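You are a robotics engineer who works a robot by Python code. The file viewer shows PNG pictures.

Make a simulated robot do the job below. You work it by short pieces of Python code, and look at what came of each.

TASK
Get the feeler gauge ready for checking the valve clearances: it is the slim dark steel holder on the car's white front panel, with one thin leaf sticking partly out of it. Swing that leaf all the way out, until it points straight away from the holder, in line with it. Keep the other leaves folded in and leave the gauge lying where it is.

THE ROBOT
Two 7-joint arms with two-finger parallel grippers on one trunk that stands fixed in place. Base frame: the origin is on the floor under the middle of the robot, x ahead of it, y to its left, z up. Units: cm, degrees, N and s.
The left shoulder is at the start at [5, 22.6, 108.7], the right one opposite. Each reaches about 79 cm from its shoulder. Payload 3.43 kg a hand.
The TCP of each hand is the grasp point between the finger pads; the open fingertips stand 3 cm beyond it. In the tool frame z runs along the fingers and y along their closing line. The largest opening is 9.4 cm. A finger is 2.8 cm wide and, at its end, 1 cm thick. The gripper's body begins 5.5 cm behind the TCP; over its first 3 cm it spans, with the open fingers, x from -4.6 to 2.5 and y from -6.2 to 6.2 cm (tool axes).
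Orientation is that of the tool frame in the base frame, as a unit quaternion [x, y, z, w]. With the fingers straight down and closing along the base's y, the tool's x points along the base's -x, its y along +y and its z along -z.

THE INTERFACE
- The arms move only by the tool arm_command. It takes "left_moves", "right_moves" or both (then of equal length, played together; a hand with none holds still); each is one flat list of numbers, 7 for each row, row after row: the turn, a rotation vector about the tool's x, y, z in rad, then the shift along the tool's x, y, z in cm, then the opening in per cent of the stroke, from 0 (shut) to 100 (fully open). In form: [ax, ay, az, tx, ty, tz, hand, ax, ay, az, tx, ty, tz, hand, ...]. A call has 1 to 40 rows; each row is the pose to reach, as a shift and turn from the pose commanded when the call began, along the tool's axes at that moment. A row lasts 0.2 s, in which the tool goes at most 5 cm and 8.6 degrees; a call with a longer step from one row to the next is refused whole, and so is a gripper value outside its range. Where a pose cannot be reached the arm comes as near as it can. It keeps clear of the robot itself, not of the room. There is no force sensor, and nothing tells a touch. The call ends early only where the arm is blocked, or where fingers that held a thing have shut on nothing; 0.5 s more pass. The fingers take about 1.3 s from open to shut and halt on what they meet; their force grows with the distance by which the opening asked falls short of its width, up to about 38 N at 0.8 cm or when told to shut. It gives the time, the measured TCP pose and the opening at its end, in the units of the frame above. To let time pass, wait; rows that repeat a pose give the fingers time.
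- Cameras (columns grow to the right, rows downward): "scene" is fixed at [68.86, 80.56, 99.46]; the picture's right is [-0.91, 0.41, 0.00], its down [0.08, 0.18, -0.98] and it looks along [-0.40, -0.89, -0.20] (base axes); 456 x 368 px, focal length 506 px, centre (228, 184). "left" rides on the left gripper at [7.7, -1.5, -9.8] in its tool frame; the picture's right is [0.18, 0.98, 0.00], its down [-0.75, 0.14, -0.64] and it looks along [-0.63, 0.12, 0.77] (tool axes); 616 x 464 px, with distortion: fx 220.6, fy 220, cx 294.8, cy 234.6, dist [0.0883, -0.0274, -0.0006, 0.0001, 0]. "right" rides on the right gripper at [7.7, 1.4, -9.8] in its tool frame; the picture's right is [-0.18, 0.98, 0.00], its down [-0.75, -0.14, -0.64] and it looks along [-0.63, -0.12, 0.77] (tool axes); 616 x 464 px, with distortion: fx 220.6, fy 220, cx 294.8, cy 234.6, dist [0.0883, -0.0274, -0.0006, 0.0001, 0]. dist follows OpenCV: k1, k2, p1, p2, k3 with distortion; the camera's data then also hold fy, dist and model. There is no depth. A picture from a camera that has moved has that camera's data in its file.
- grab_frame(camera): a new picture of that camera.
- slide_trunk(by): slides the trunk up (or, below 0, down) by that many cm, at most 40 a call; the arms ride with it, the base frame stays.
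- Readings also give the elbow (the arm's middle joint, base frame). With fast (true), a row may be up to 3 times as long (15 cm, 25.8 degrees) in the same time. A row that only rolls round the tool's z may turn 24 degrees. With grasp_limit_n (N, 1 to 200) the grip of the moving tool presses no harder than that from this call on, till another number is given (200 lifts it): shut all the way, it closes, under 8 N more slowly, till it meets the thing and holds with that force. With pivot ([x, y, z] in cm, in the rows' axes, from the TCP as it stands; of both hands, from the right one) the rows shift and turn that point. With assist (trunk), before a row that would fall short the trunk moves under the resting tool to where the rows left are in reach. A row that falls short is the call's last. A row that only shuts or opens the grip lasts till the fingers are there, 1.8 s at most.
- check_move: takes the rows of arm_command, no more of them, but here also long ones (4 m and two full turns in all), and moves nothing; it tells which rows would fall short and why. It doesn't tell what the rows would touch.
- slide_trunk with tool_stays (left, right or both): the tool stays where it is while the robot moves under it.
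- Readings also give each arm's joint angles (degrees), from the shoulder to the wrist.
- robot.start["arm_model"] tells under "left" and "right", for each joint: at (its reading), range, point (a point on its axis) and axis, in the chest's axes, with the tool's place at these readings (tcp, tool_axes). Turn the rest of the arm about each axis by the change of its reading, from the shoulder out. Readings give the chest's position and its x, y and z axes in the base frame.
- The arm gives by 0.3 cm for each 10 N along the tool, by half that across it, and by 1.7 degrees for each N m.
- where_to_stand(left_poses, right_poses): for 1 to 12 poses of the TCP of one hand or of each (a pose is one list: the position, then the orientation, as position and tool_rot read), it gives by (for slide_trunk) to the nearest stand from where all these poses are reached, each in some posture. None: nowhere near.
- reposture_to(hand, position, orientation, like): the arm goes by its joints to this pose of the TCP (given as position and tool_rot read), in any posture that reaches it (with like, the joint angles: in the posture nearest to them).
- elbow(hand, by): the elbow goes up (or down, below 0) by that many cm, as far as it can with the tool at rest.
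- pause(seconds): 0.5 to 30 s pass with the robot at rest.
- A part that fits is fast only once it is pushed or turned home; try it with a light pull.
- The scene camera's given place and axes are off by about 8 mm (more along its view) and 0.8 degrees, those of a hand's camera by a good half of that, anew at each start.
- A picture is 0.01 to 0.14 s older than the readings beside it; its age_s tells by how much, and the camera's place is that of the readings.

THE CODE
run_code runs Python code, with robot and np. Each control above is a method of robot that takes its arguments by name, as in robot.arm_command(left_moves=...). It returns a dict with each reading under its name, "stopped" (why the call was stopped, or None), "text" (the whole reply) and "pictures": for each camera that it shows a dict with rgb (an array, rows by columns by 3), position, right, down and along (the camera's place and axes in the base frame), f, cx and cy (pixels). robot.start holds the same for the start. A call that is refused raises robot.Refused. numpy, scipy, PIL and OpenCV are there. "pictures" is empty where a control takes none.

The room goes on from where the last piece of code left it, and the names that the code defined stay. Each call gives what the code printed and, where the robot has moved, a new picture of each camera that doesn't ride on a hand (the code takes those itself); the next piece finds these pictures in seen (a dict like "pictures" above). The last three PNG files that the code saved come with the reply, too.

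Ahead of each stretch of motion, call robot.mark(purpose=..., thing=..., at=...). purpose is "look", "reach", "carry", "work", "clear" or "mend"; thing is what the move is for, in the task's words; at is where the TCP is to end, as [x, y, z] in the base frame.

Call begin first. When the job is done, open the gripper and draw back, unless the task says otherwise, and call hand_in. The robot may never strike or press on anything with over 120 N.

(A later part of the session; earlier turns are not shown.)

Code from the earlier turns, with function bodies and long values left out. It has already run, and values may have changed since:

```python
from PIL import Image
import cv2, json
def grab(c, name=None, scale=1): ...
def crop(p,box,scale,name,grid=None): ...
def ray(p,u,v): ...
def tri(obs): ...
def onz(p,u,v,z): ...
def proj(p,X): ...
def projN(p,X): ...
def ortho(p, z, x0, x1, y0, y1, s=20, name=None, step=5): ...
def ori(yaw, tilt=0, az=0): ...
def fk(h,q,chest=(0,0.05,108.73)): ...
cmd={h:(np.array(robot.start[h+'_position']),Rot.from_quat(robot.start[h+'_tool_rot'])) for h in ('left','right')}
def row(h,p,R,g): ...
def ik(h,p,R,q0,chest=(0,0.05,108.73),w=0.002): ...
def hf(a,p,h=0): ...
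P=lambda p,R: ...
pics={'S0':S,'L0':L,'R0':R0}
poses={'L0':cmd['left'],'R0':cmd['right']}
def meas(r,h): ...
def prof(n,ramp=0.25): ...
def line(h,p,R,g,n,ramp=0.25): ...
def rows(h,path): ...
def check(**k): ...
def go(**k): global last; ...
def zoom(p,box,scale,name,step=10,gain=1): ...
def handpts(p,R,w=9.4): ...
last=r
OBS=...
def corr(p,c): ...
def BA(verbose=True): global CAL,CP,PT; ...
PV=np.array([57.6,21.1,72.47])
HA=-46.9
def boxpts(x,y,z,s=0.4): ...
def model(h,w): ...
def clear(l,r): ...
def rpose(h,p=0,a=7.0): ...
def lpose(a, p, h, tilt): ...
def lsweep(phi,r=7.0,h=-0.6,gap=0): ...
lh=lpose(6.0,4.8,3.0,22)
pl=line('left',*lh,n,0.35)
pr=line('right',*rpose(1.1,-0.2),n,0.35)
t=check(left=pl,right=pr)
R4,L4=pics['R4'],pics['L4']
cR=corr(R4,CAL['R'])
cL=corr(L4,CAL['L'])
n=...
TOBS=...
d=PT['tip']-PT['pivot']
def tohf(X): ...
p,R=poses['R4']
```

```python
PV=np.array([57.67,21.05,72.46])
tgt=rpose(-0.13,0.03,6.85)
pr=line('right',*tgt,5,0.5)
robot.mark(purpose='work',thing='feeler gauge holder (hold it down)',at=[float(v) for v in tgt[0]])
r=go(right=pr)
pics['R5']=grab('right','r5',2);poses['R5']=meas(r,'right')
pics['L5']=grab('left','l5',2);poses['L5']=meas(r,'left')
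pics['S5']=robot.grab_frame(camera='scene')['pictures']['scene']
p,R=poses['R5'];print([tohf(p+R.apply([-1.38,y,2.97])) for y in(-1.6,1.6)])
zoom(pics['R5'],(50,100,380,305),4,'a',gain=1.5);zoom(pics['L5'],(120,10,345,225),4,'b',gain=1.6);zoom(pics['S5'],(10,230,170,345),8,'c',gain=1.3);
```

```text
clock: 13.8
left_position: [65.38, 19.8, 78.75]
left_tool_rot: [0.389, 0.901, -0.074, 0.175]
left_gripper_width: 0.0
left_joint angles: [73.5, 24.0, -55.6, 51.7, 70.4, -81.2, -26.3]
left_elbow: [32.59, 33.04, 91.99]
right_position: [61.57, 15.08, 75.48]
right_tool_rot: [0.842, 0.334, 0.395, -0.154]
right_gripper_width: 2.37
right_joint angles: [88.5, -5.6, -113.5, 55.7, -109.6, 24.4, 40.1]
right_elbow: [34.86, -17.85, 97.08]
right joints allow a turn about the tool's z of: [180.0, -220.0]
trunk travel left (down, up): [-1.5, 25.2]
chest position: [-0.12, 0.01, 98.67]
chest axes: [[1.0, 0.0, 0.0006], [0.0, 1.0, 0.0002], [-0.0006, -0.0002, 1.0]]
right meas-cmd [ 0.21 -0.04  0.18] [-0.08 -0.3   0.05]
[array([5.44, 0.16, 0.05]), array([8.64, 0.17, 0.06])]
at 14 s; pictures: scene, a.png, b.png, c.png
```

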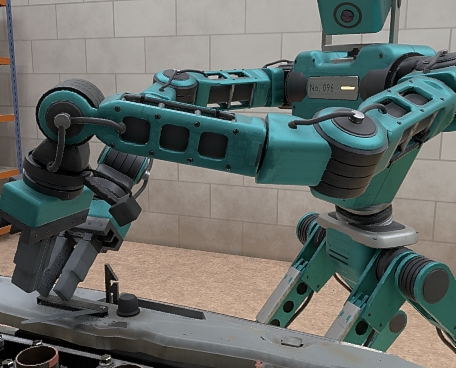

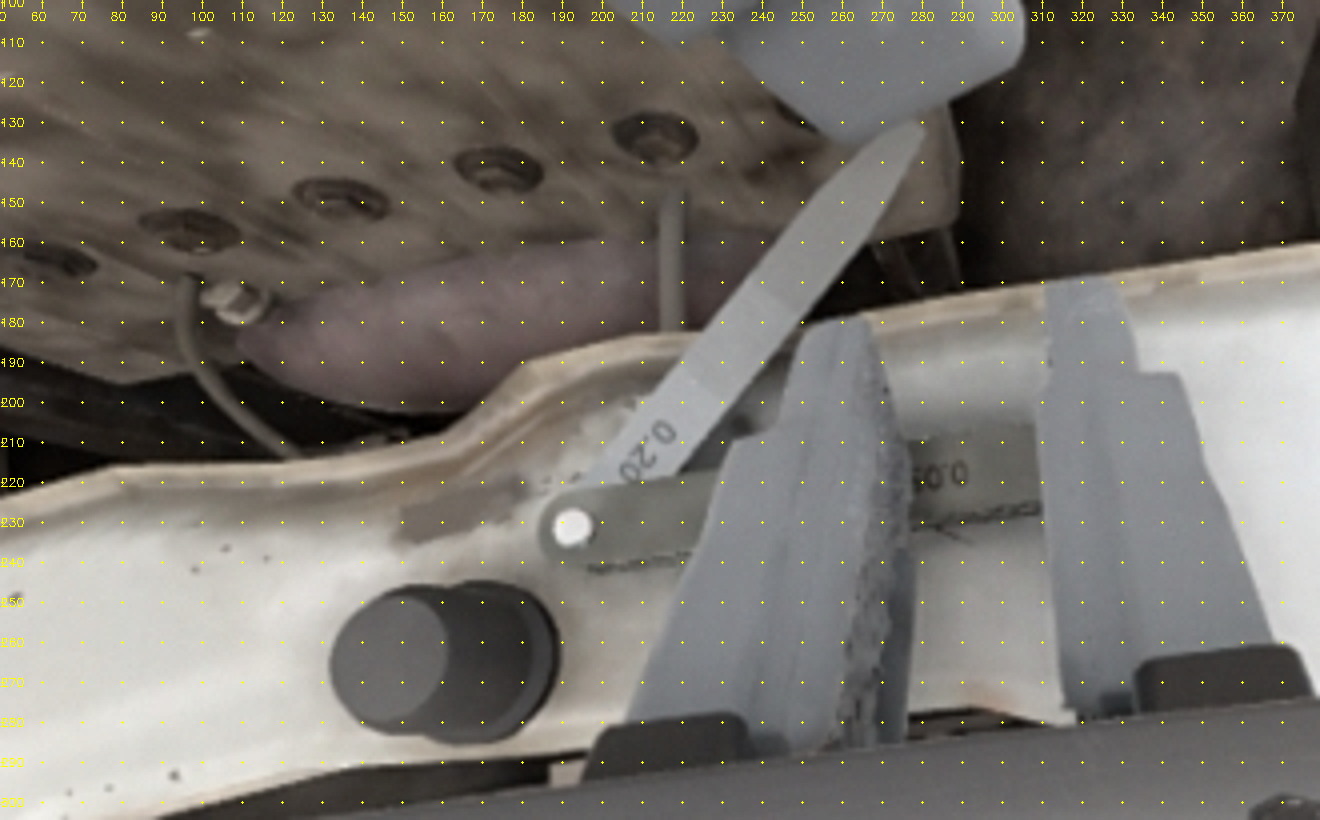

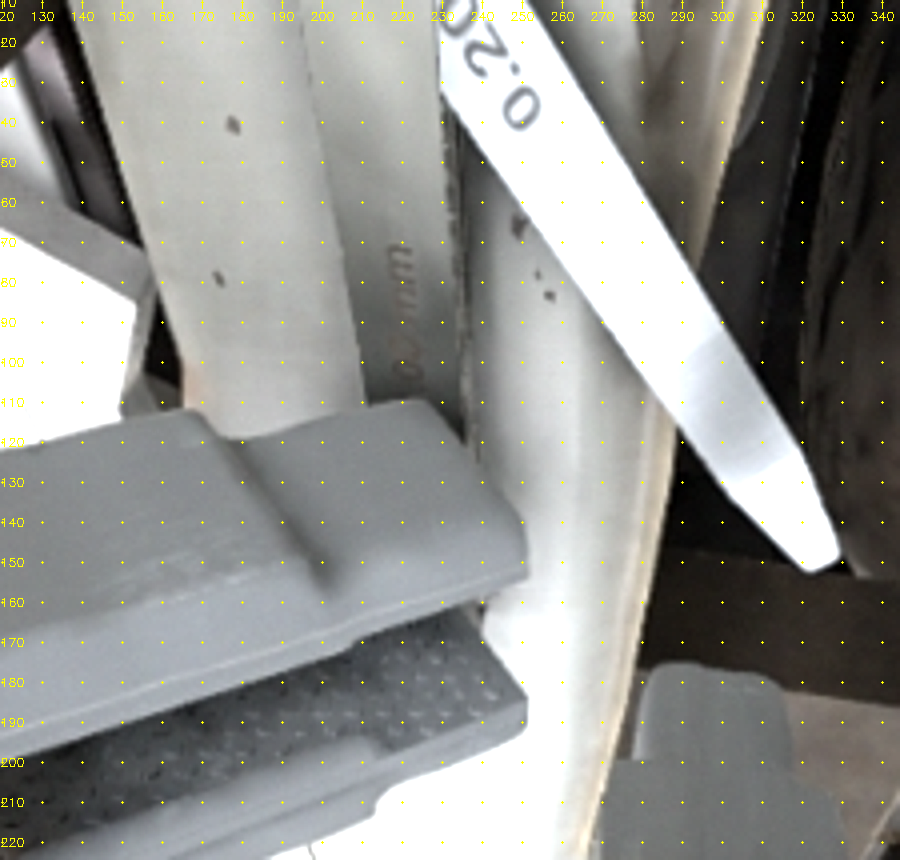

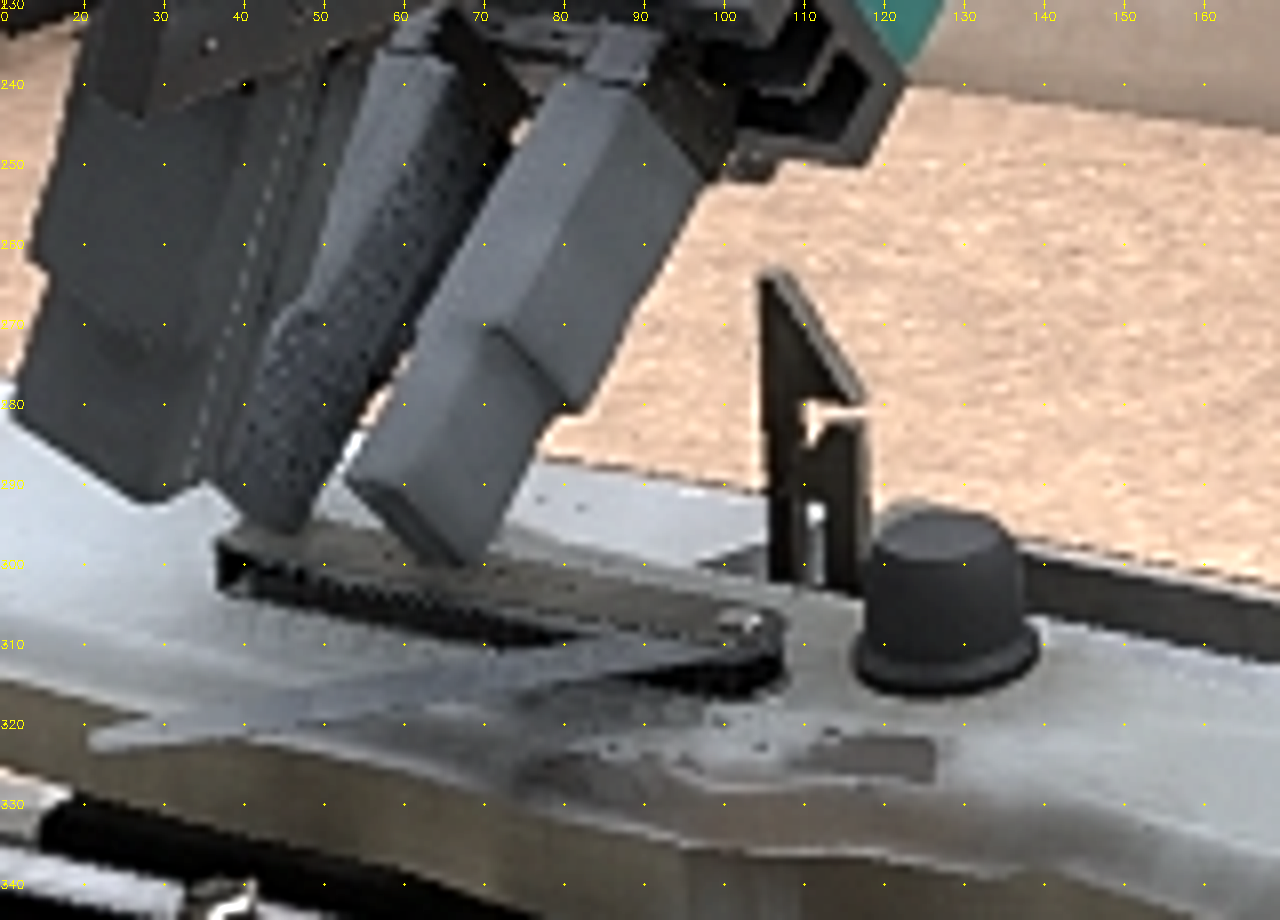

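```python
def ref(phi,r=7.1):
    f=np.radians(phi);u=np.array([np.cos(f),np.sin(f)]);n=np.array([-np.sin(f),np.cos(f)])
    sup=0.5*n[0]+0.5*abs(n[1])+0.5
    return r*u-n*(0.64+sup)
def tiltf(phi): return np.interp(phi,[50,90,155,200],[22,17,0,0])
for ph in (45,50,55,60,70,80,90,100): print(ph,ref(ph))
W=[(6.2,4.7,2.6,22),(6.65,4.5,1.6,22),(6.95,4.35,0.5,22),(6.95,4.33,-0.25,22),(6.75,4.35,-0.58,22),(6.3,4.45,-0.63,22)]
W+=[(*ref(ph,r),-0.65,tiltf(ph)) for ph,r in [(49,7.35),(54,7.2),(60,7.1),(67,7.1),(74,7.1),(81,7.1),(88,7.1),(95,7.1),(101,7.1),(105,7.1)]]
pl=[lpose(*w) for w in W]
rp=(*poses['R5'],25)
print([float(clear(l,rp)[0]) for l in pl])
t=check(left=pl);print(t)
def snap(i):
    for k,h in (('R','right'),('L','left')):
        pics[f'{k}{i}']=robot.grab_frame(camera=h)['pictures'][h];poses[f'{k}{i}']=meas(last,h)
    pics[f'S{i}']=robot.grab_frame(camera='scene')['pictures']['scene']
if 'every row' in t:
    robot.mark(purpose='work',thing='feeler gauge leaf (swing it out)',at=[float(v) for v in lpose(*ref(180),-0.6,0)[0]])
    r=go(left=pl);snap(6)
    zoom(pics['R6'],(20,60,380,305),4,'a',gain=1.3);zoom(pics['L6'],(100,0,450,290),3,'b',step=20,gain=1.3);zoom(pics['S6'],(10,230,190,360),7,'c',gain=1.3);
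```

```text
45 [5.83 4.21]
50 [5.39 4.75]
55 [4.91 5.23]
60 [4.38 5.67]
70 [3.22 6.38]
80 [1.96 6.86]
90 [0.64 7.1 ]
100 [-0.51  7.12]
[1.46, 1.34, 1.34, 0.9, 0.89, 0.99, 1.37, 1.78, 2.26, 2.83, 3.29, 3.73, 4.21, 4.64, 4.99, 5.21]
every row is in reach
clock: 17.2
left_position: [62.53, 26.17, 75.1]
left_tool_rot: [0.394, 0.912, -0.043, 0.107]
left_gripper_width: 0.0
left_joint angles: [71.2, 30.1, -59.0, 53.3, 70.5, -84.9, -29.5]
left_elbow: [31.18, 36.35, 90.95]
right_position: [61.57, 15.09, 75.48]
right_tool_rot: [0.842, 0.333, 0.396, -0.154]
right_gripper_width: 2.37
right_joint angles: [88.5, -5.6, -113.5, 55.6, -109.7, 24.4, 40.2]
right_elbow: [34.86, -17.85, 97.08]
left joints allow a turn about the tool's z of: [140.0, -210.0]
trunk travel left (down, up): [-1.5, 25.2]
chest position: [-0.12, 0.01, 98.68]
chest axes: [[1.0, 0.0, 0.0006], [0.0, 1.0, 0.0002], [-0.0006, -0.0002, 1.0]]
left meas-cmd [-0.02 -0.    0.08] [ 0.11 -0.36  0.21]
at 17 s; pictures: scene, a.png, b.png, c.png
```

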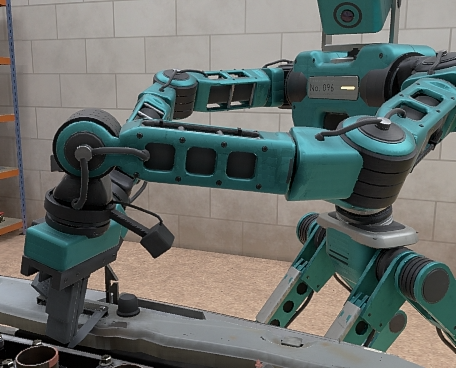

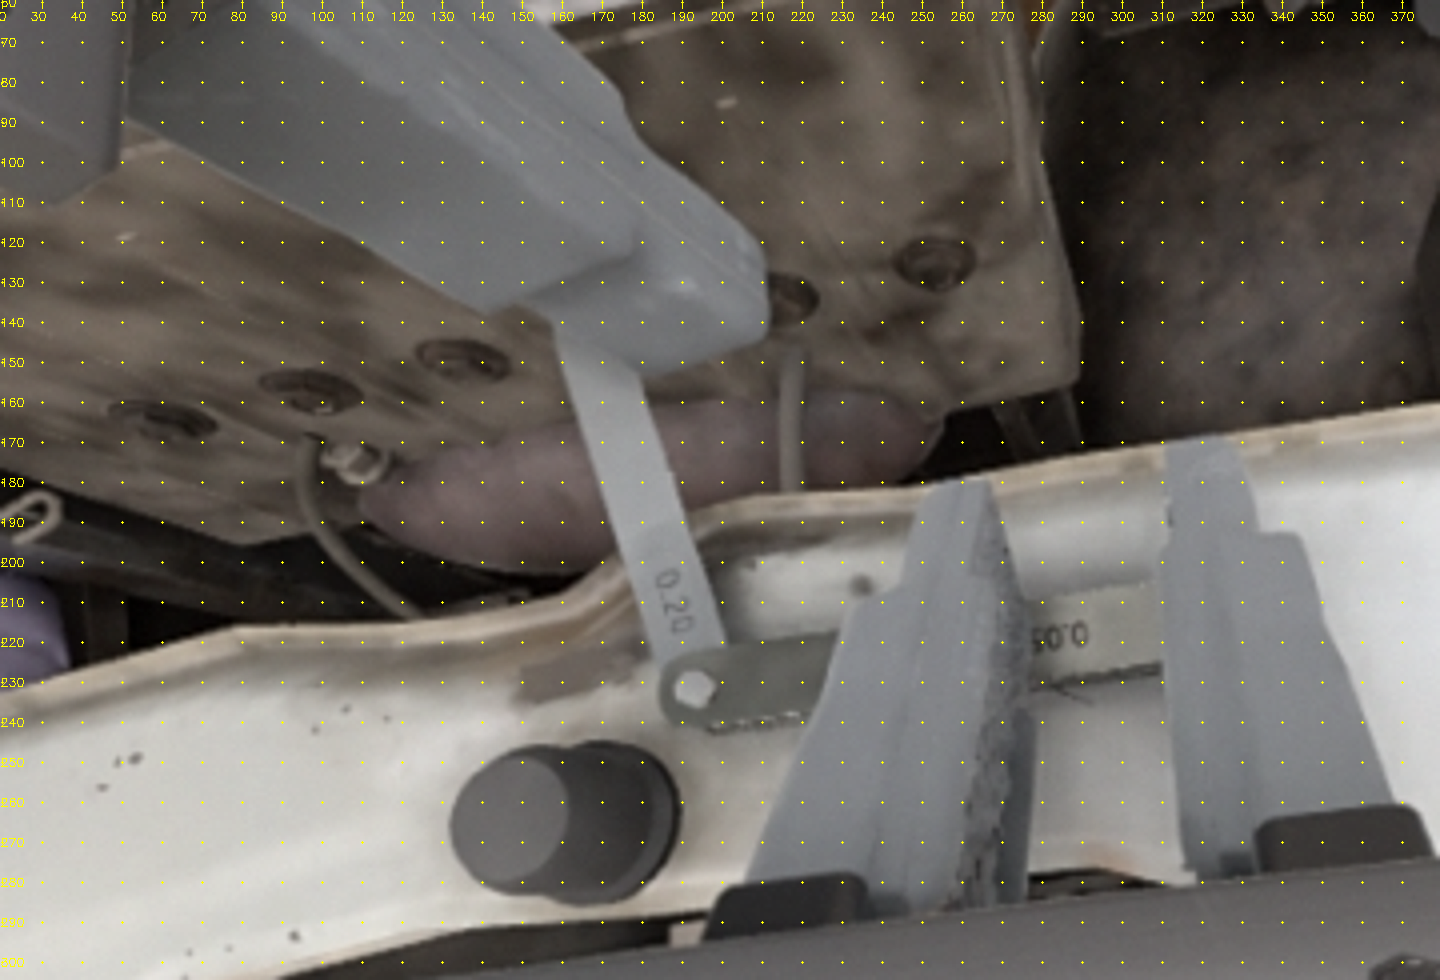

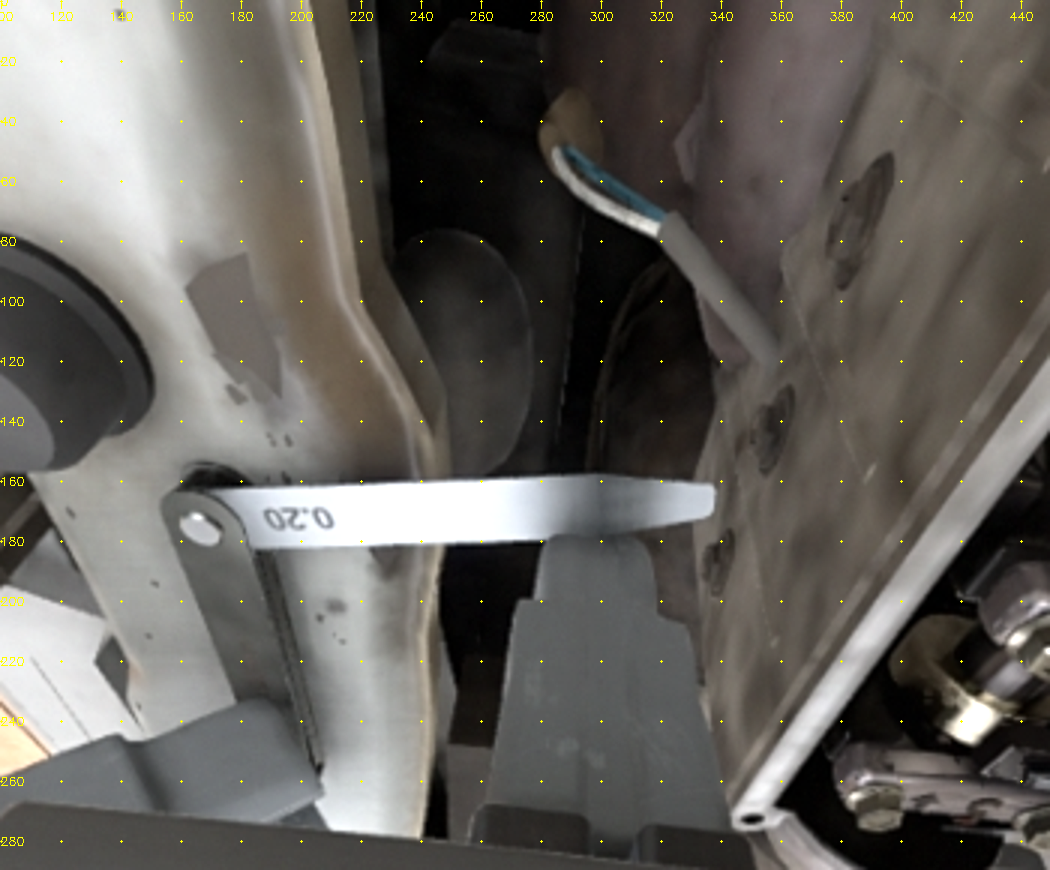

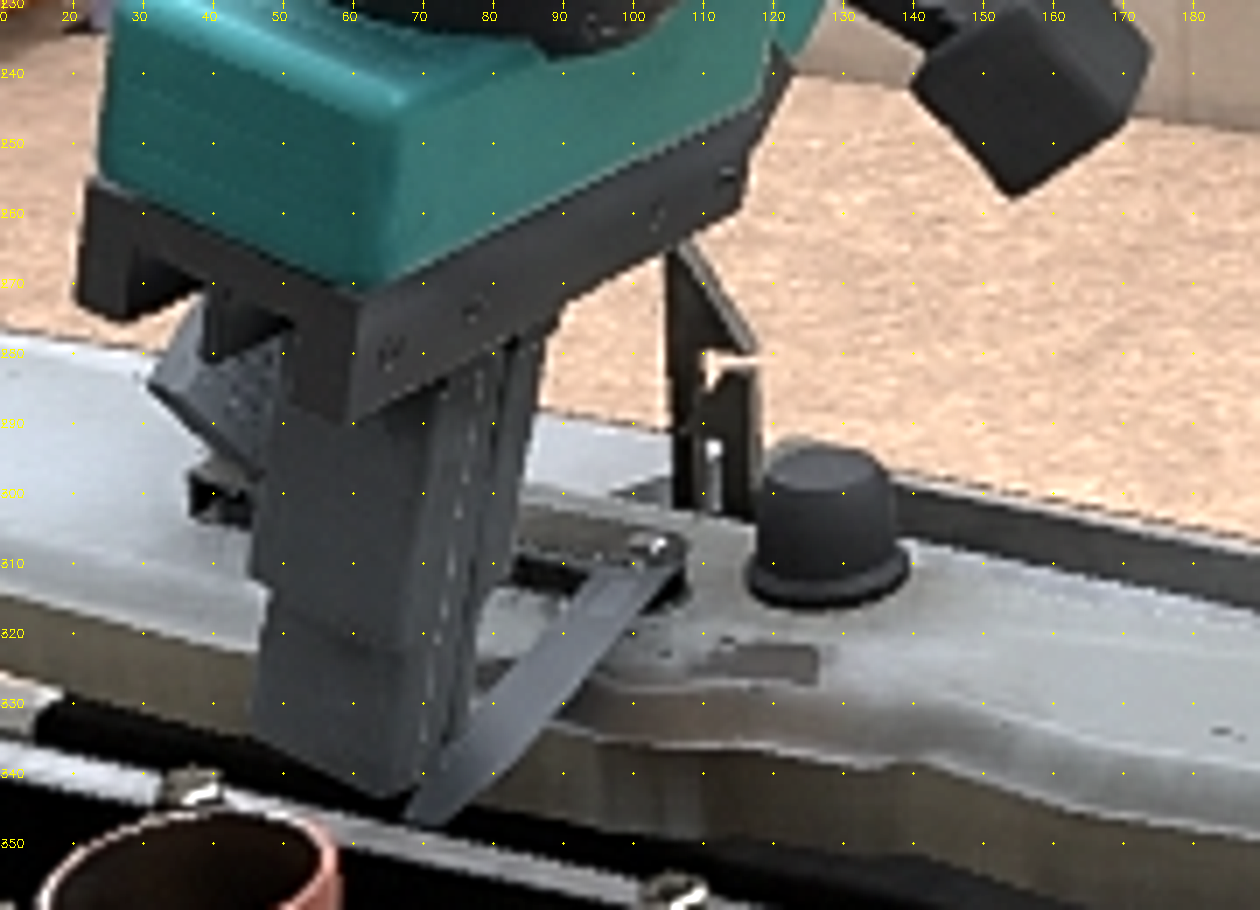

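```python
cR=corr(pics['R6'],CAL['R']);cL=corr(pics['L6'],CAL['L'])
pv,e=tri([(cR,193,231.7),(cL,166.7,175.7),(CP['S0'],102,307)]);print(tohf(pv),e)
print('pivot before',tohf(onz(corr(pics['R5'],CAL['R']),192.7,231,72.57)),'now',tohf(onz(cR,193,231.7,72.57)),tohf(onz(cL,166.7,175.7,72.57)))
tp,e=tri([(cL,337.6,166),(CP['S0'],70.3,347.2)]);print(tohf(tp),e)
d=tohf(onz(cL,337.6,166,72.29))-tohf(onz(cL,166.7,175.7,72.57));print(np.degrees(np.arctan2(d[1],d[0])),np.linalg.norm(d))
d=tohf(onz(cR,160,150,72.29))-tohf(onz(cR,183,220,72.29));print(np.degrees(np.arctan2(d[1],d[0])))
def orthoH(p,h,a0=-11,a1=11,p0=-5,p1=10,s=55,name=None,gain=1.3):
    A,Pp=np.meshgrid(a0+np.arange(int((a1-a0)*s))/s,p1-np.arange(int((p1-p0)*s))/s)
    c,sn=np.cos(np.radians(HA)),np.sin(np.radians(HA))
    X=PV+np.stack([A*c-Pp*sn,A*sn+Pp*c,np.full_like(A,h)],-1);u,v=projN(p,X)
    im=cv2.remap(np.ascontiguousarray(p['rgb']),u.astype('f4'),v.astype('f4'),cv2.INTER_CUBIC)
    im=np.clip(im*float(gain),0,255).astype('u1')
    for a in range(a0,a1+1):
        cv2.putText(im,str(a),(int((a-a0)*s)-5,12),0,.4,(255,255,0))
        for q in range(p0,p1+1): cv2.circle(im,(int((a-a0)*s),int((p1-q)*s)),2 if q==0 else 1,(255,0,0) if q==0 else (255,255,0),-1)
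    if name: Image.fromarray(im).save(name+'.png')
    return im
orthoH(cR,-0.17,name='a');orthoH(cL,-0.17,a0=-7,name='b');
```

```text
[ 0.18 -0.1   0.03] [0.07, 0.11, 0.05]
pivot before [ 0.19 -0.14  0.11] now [ 0.2  -0.19  0.11] [0.18 0.03 0.11]
[-2.41  8.85 -0.05] [0.11, 0.11]
105.00275215407272 9.233994047951631
105.18930546123488
at 17 s; pictures: a.png, b.png
```

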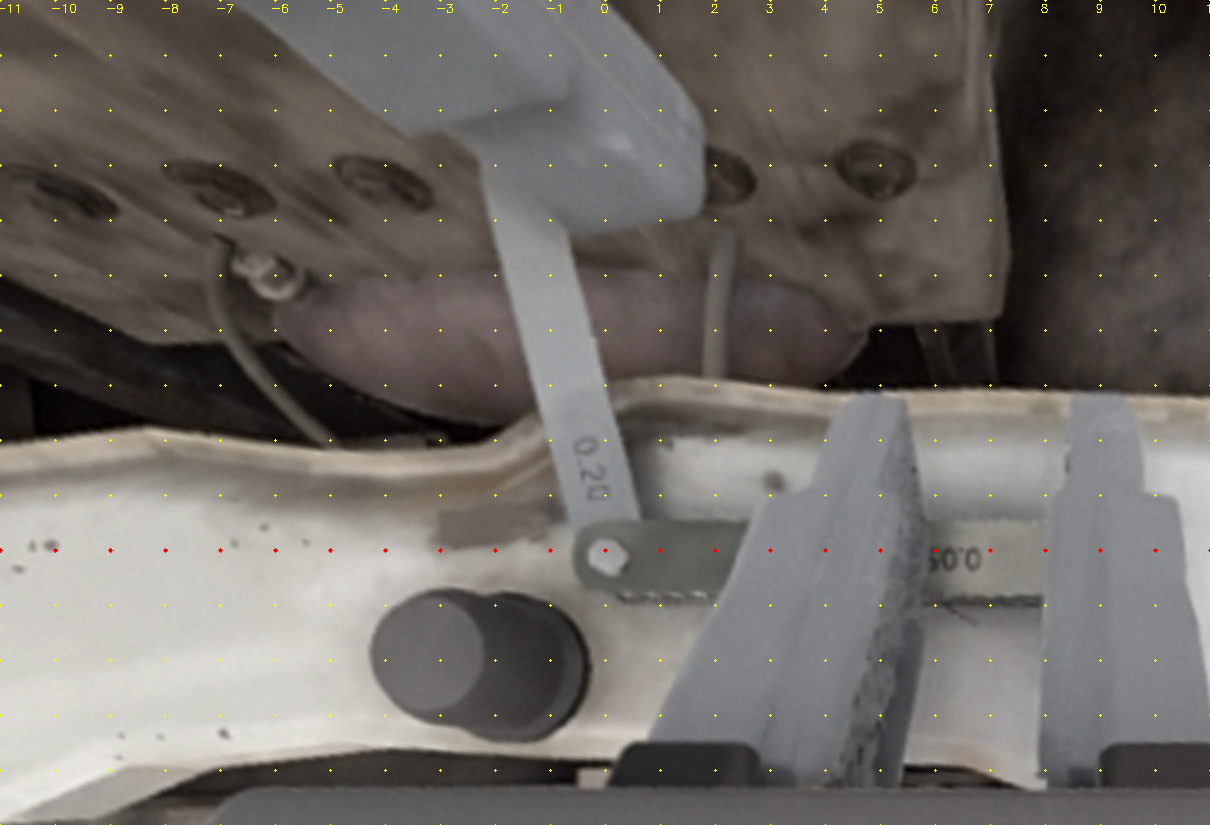

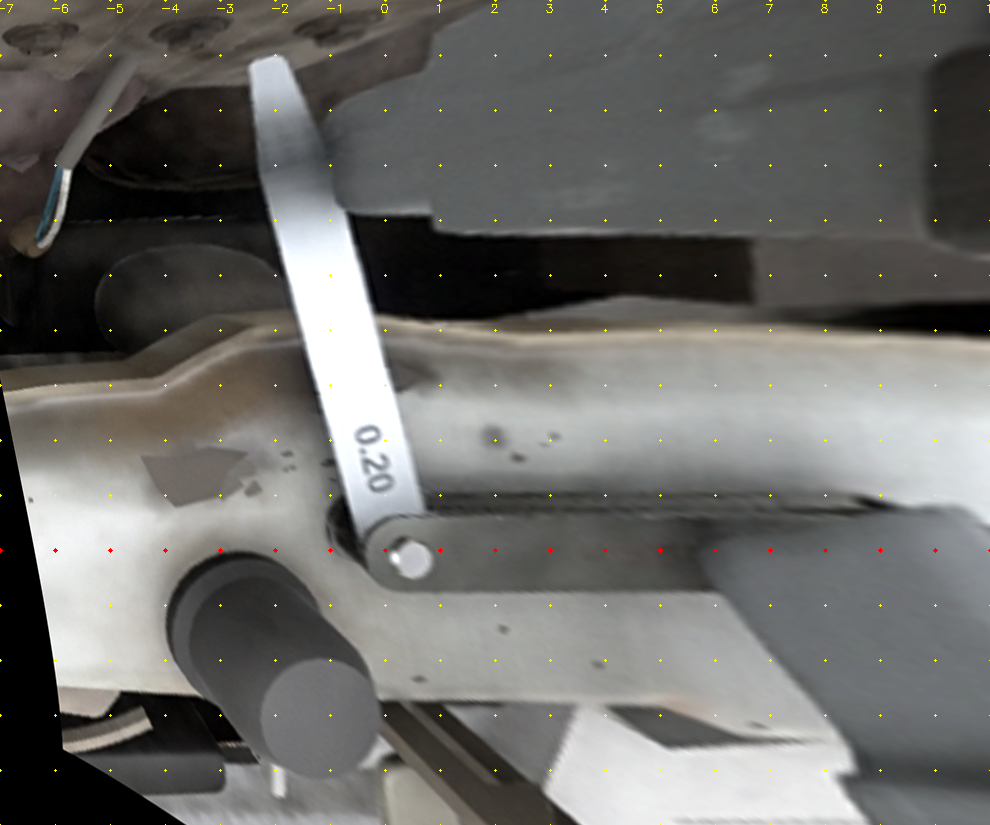

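```python
phs=[109,115,122,129,136,143,150,157,163.5,169,173.5,177,179.3]
pl=[lpose(*ref(ph,np.interp(ph,[105,180],[7.1,7.4])),np.interp(ph,[140,165],[-0.68,-0.6]),tiltf(ph)) for ph in phs]
print([float(clear(l,rp)[0]) for l in pl])
t=check(left=pl);print(t)
if 'every row' in t:
    robot.mark(purpose='work',thing='feeler gauge leaf (swing it out)',at=[float(v) for v in pl[-1][0]])
    r=go(left=pl);snap(7)
    cR=corr(pics['R7'],CAL['R']);cL=corr(pics['L7'],CAL['L'])
    orthoH(cR,-0.17,p1=5,name='a');zoom(pics['L7'],(100,60,400,300),4,'b',step=20,gain=1.2);zoom(pics['S7'],(10,250,220,360),6,'c',gain=1.3);
```

```text
[5.44, 5.4, 5.31, 5.19, 5.05, 4.87, 4.68, 4.56, 4.63, 4.73, 4.83, 4.66, 4.49]
every row is in reach
clock: 20.3
left_position: [54.63, 26.64, 74.8]
left_tool_rot: [0.399, 0.917, -0.002, 0.002]
left_gripper_width: 0.0
left_joint angles: [67.9, 37.7, -61.6, 73.8, 69.3, -98.3, -16.9]
left_elbow: [28.37, 39.81, 90.11]
right_position: [61.57, 15.1, 75.48]
right_tool_rot: [0.842, 0.333, 0.396, -0.154]
right_gripper_width: 2.37
right_joint angles: [88.5, -5.6, -113.4, 55.6, -109.7, 24.4, 40.2]
right_elbow: [34.86, -17.85, 97.08]
left joints allow a turn about the tool's z of: [150.0, -200.0]
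trunk travel left (down, up): [-1.5, 25.2]
chest position: [-0.12, 0.01, 98.68]
chest axes: [[1.0, 0.0, 0.0006], [0.0, 1.0, 0.0001], [-0.0006, -0.0001, 1.0]]
left meas-cmd [-0.2   0.03 -0.03] [-0.3  -0.12 -0.13]
at 20 s; pictures: scene, a.png, b.png, c.png
```

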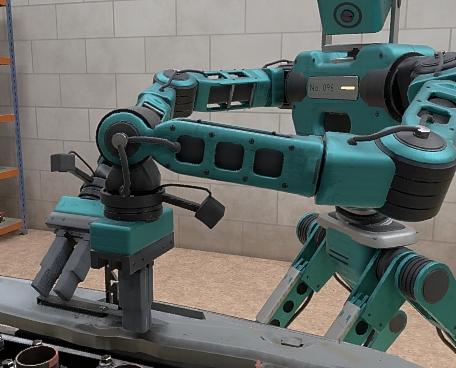

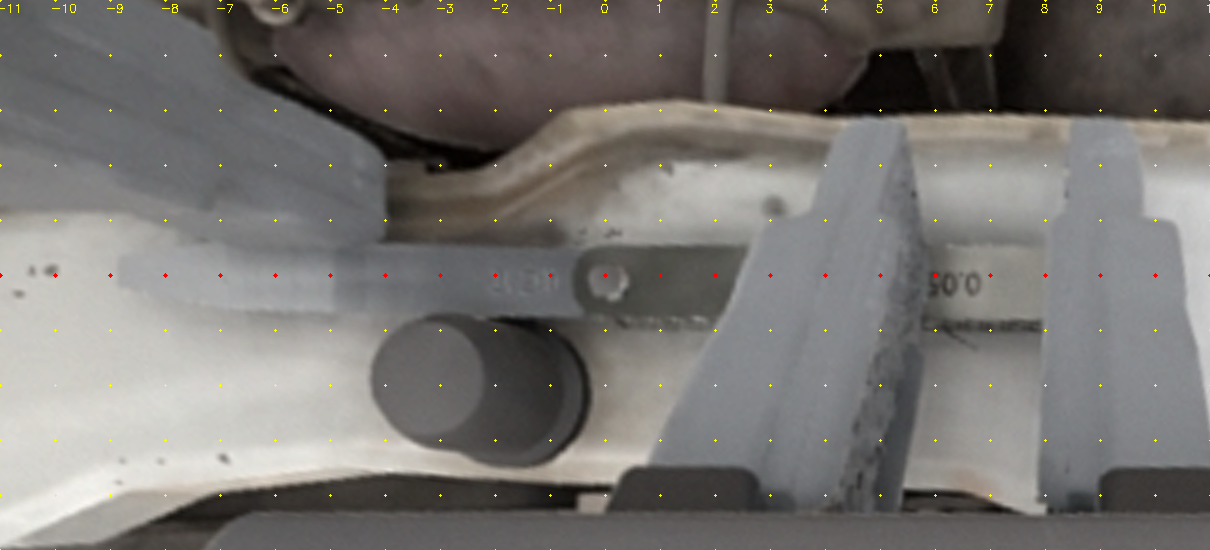

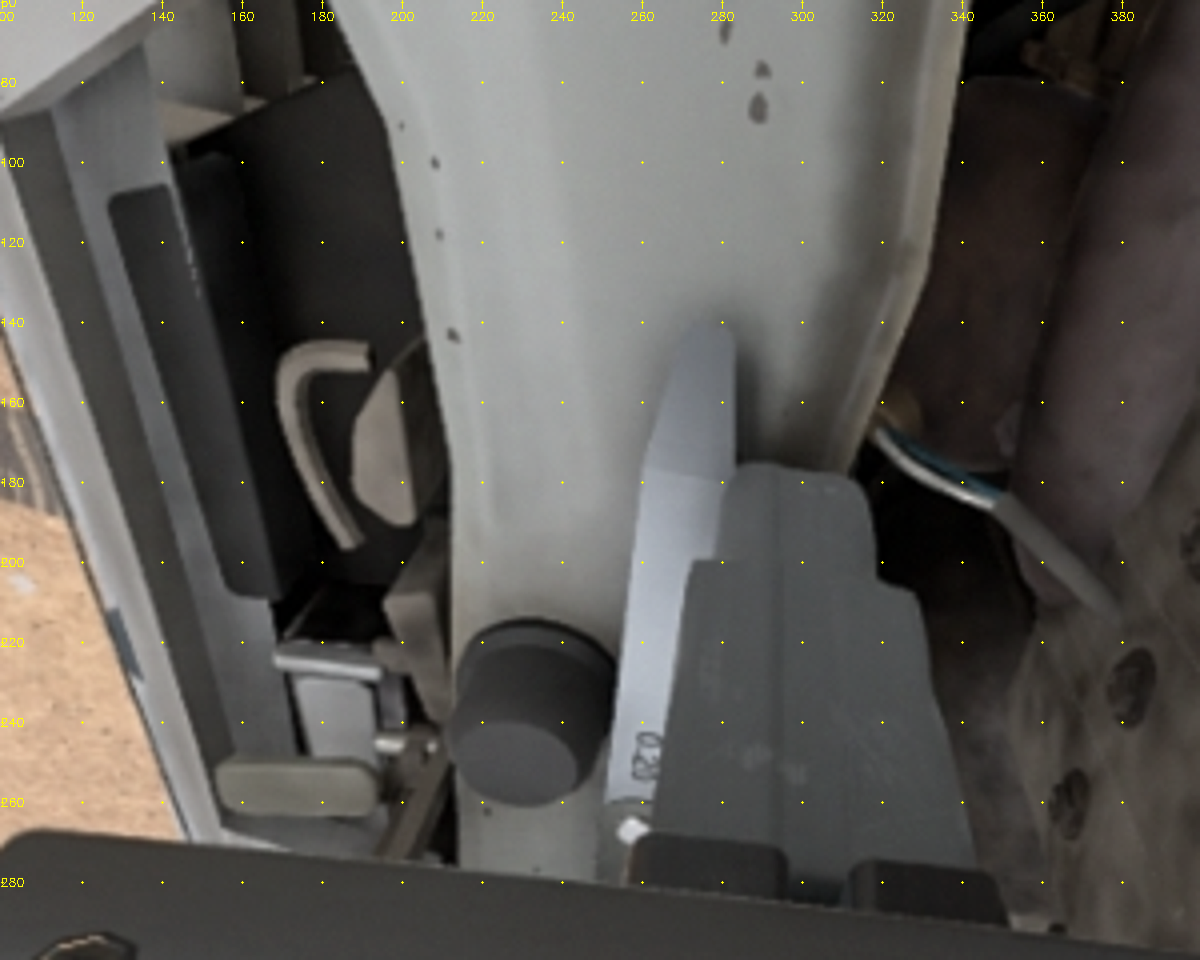

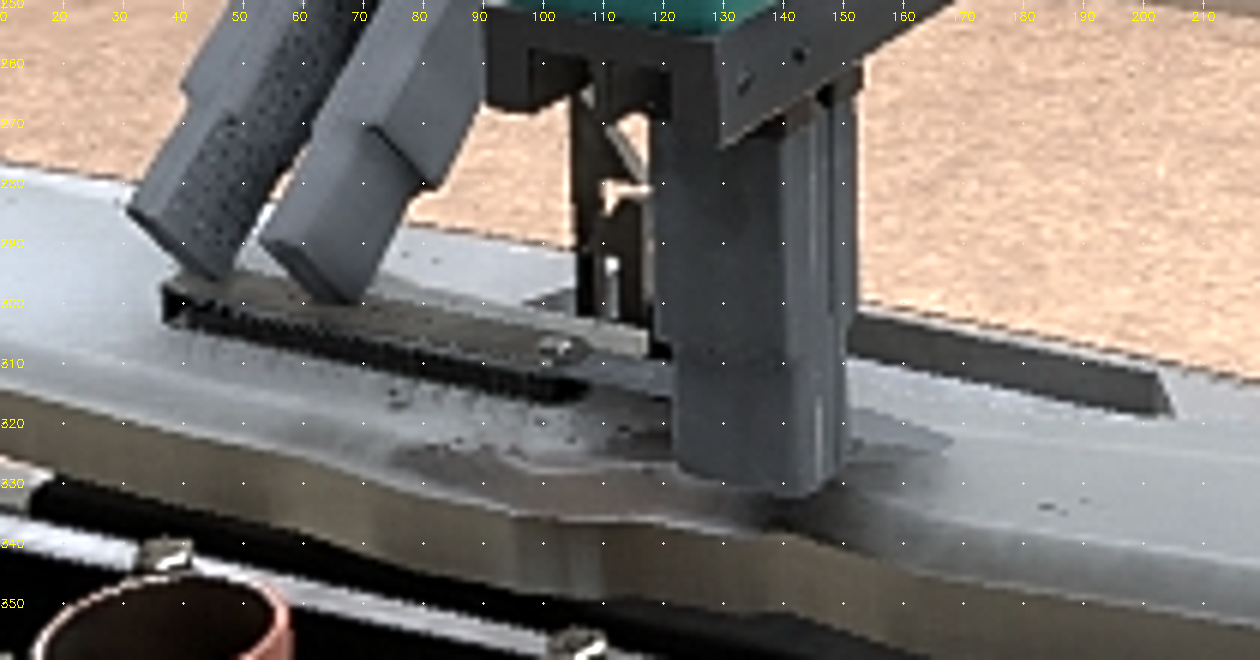

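```python
dl=[(0,.35,.1),(0,.8,.9),(-.2,1.0,2.6),(-.8,.9,4.9),(-1.9,.4,7.3),(-3.4,-.5,9.5),(-5.1,-1.7,11.3),(-6.8,-3.1,12.7),(-8.3,-4.4,13.7),(-9.4,-5.4,14.3),(-10,-6,14.6),(-10.2,-6.2,14.7)]
dr=[(0,0,0),(0,0,.05),(0,0,.5),(0,-.05,1.6),(0,-.3,3.6),(.1,-1,6),(.3,-2.3,8.3),(.6,-4.1,10.2),(.9,-6,11.5),(1.2,-7.6,12.3),(1.4,-8.6,12.7),(1.5,-9,12.8)]
gl=[0,0,0,15,35,55,75,90,100,100,100,100];gr=[25,25,25,25,25,40,55,70,85,100,100,100]
pl=[(cmd['left'][0]+hf(*d)-PV,cmd['left'][1],g) for d,g in zip(dl,gl)]
pr=[(cmd['right'][0]+hf(*d)-PV,cmd['right'][1],g) for d,g in zip(dr,gr)]
print([float(clear(a,b)[0]) for a,b in zip(pl,pr)])
t=check(left=pl,right=pr);print(t)
if 'every row' in t:
    robot.mark(purpose='clear',thing='feeler gauge',at=[float(v) for v in pl[-1][0]])
    r=go(left=pl,right=pr);snap(8)
    cR=corr(pics['R8'],CAL['R']);cL=corr(pics['L8'],CAL['L'])
    Image.fromarray(np.vstack([orthoH(cR,-0.1,p1=4,p0=-4),orthoH(cL,-0.1,p1=4,p0=-4)])).save('a.png')
    Image.fromarray(pics['R8']['rgb']).resize((1232,928),Image.LANCZOS).save('b.png');zoom(pics['S8'],(10,250,220,360),6,'c',gain=1.3);
```

```text
[4.78, 4.97, 5.45, 6.37, 7.3, 8.18, 9.54, 11.3, 13.08, 13.94, 14.74, 15.06]
every row is in reach
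clock: 23.1
left_position: [43.3, 29.75, 89.52]
left_tool_rot: [0.399, 0.917, 0.002, 0.0]
left_gripper_width: 9.37
left_joint angles: [92.8, 60.0, -74.8, 103.4, 95.4, -106.8, -2.8]
left_elbow: [21.87, 48.17, 99.77]
right_position: [55.79, 7.76, 88.05]
right_tool_rot: [0.844, 0.331, 0.393, -0.153]
right_gripper_width: 9.41
right_joint angles: [109.1, 14.0, -111.3, 89.8, -109.2, 33.9, 51.4]
right_elbow: [33.55, -28.11, 107.5]
left joints allow a turn about the tool's z of: [170.0, -170.0]
right joints allow a turn about the tool's z of: [180.0, -280.0]
trunk travel left (down, up): [-1.5, 25.2]
chest position: [-0.0, -0.01, 98.49]
chest axes: [[1.0, 0.0, 0.0], [0.0, 1.0, 0.0], [0.0, 0.0, 1.0]]
left meas-cmd [-0.04 -0.07 -0.01] [ 0.21 -0.09 -0.13]
right meas-cmd [-0.02 -0.12 -0.05] [-0.15  0.   -0.32]
at 23 s; pictures: scene, a.png, b.png, c.png
```

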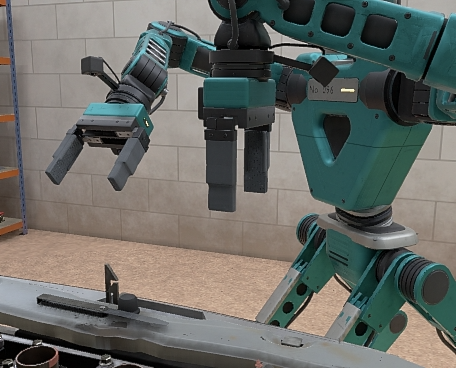

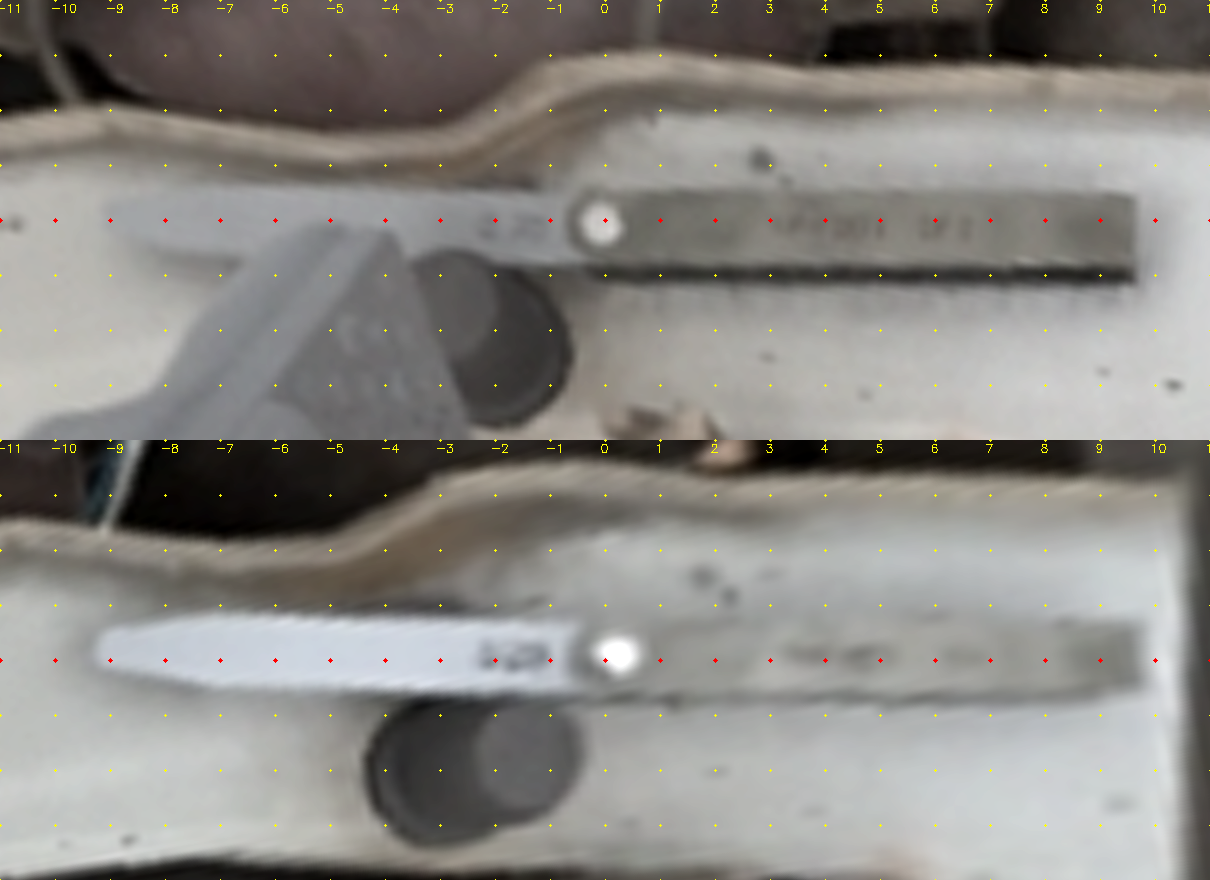

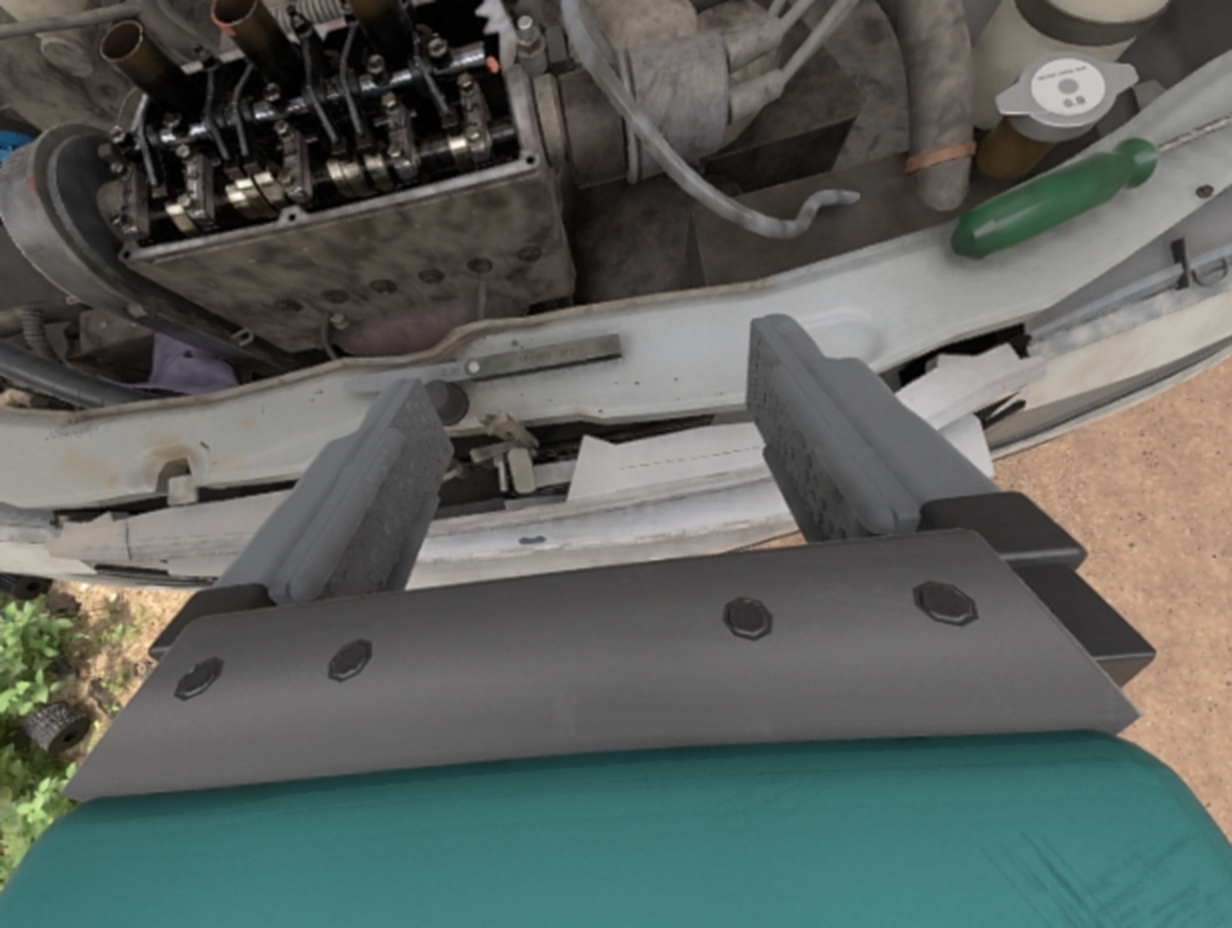

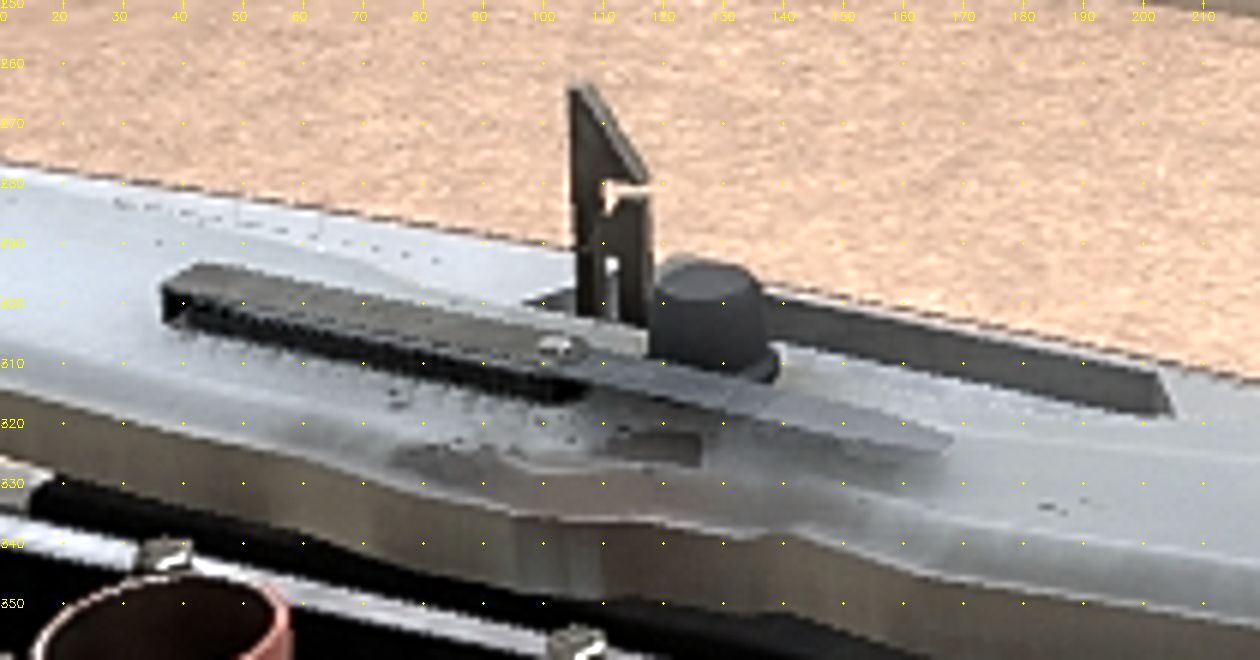

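Request:
hand_in()

```text
Handed in.
```

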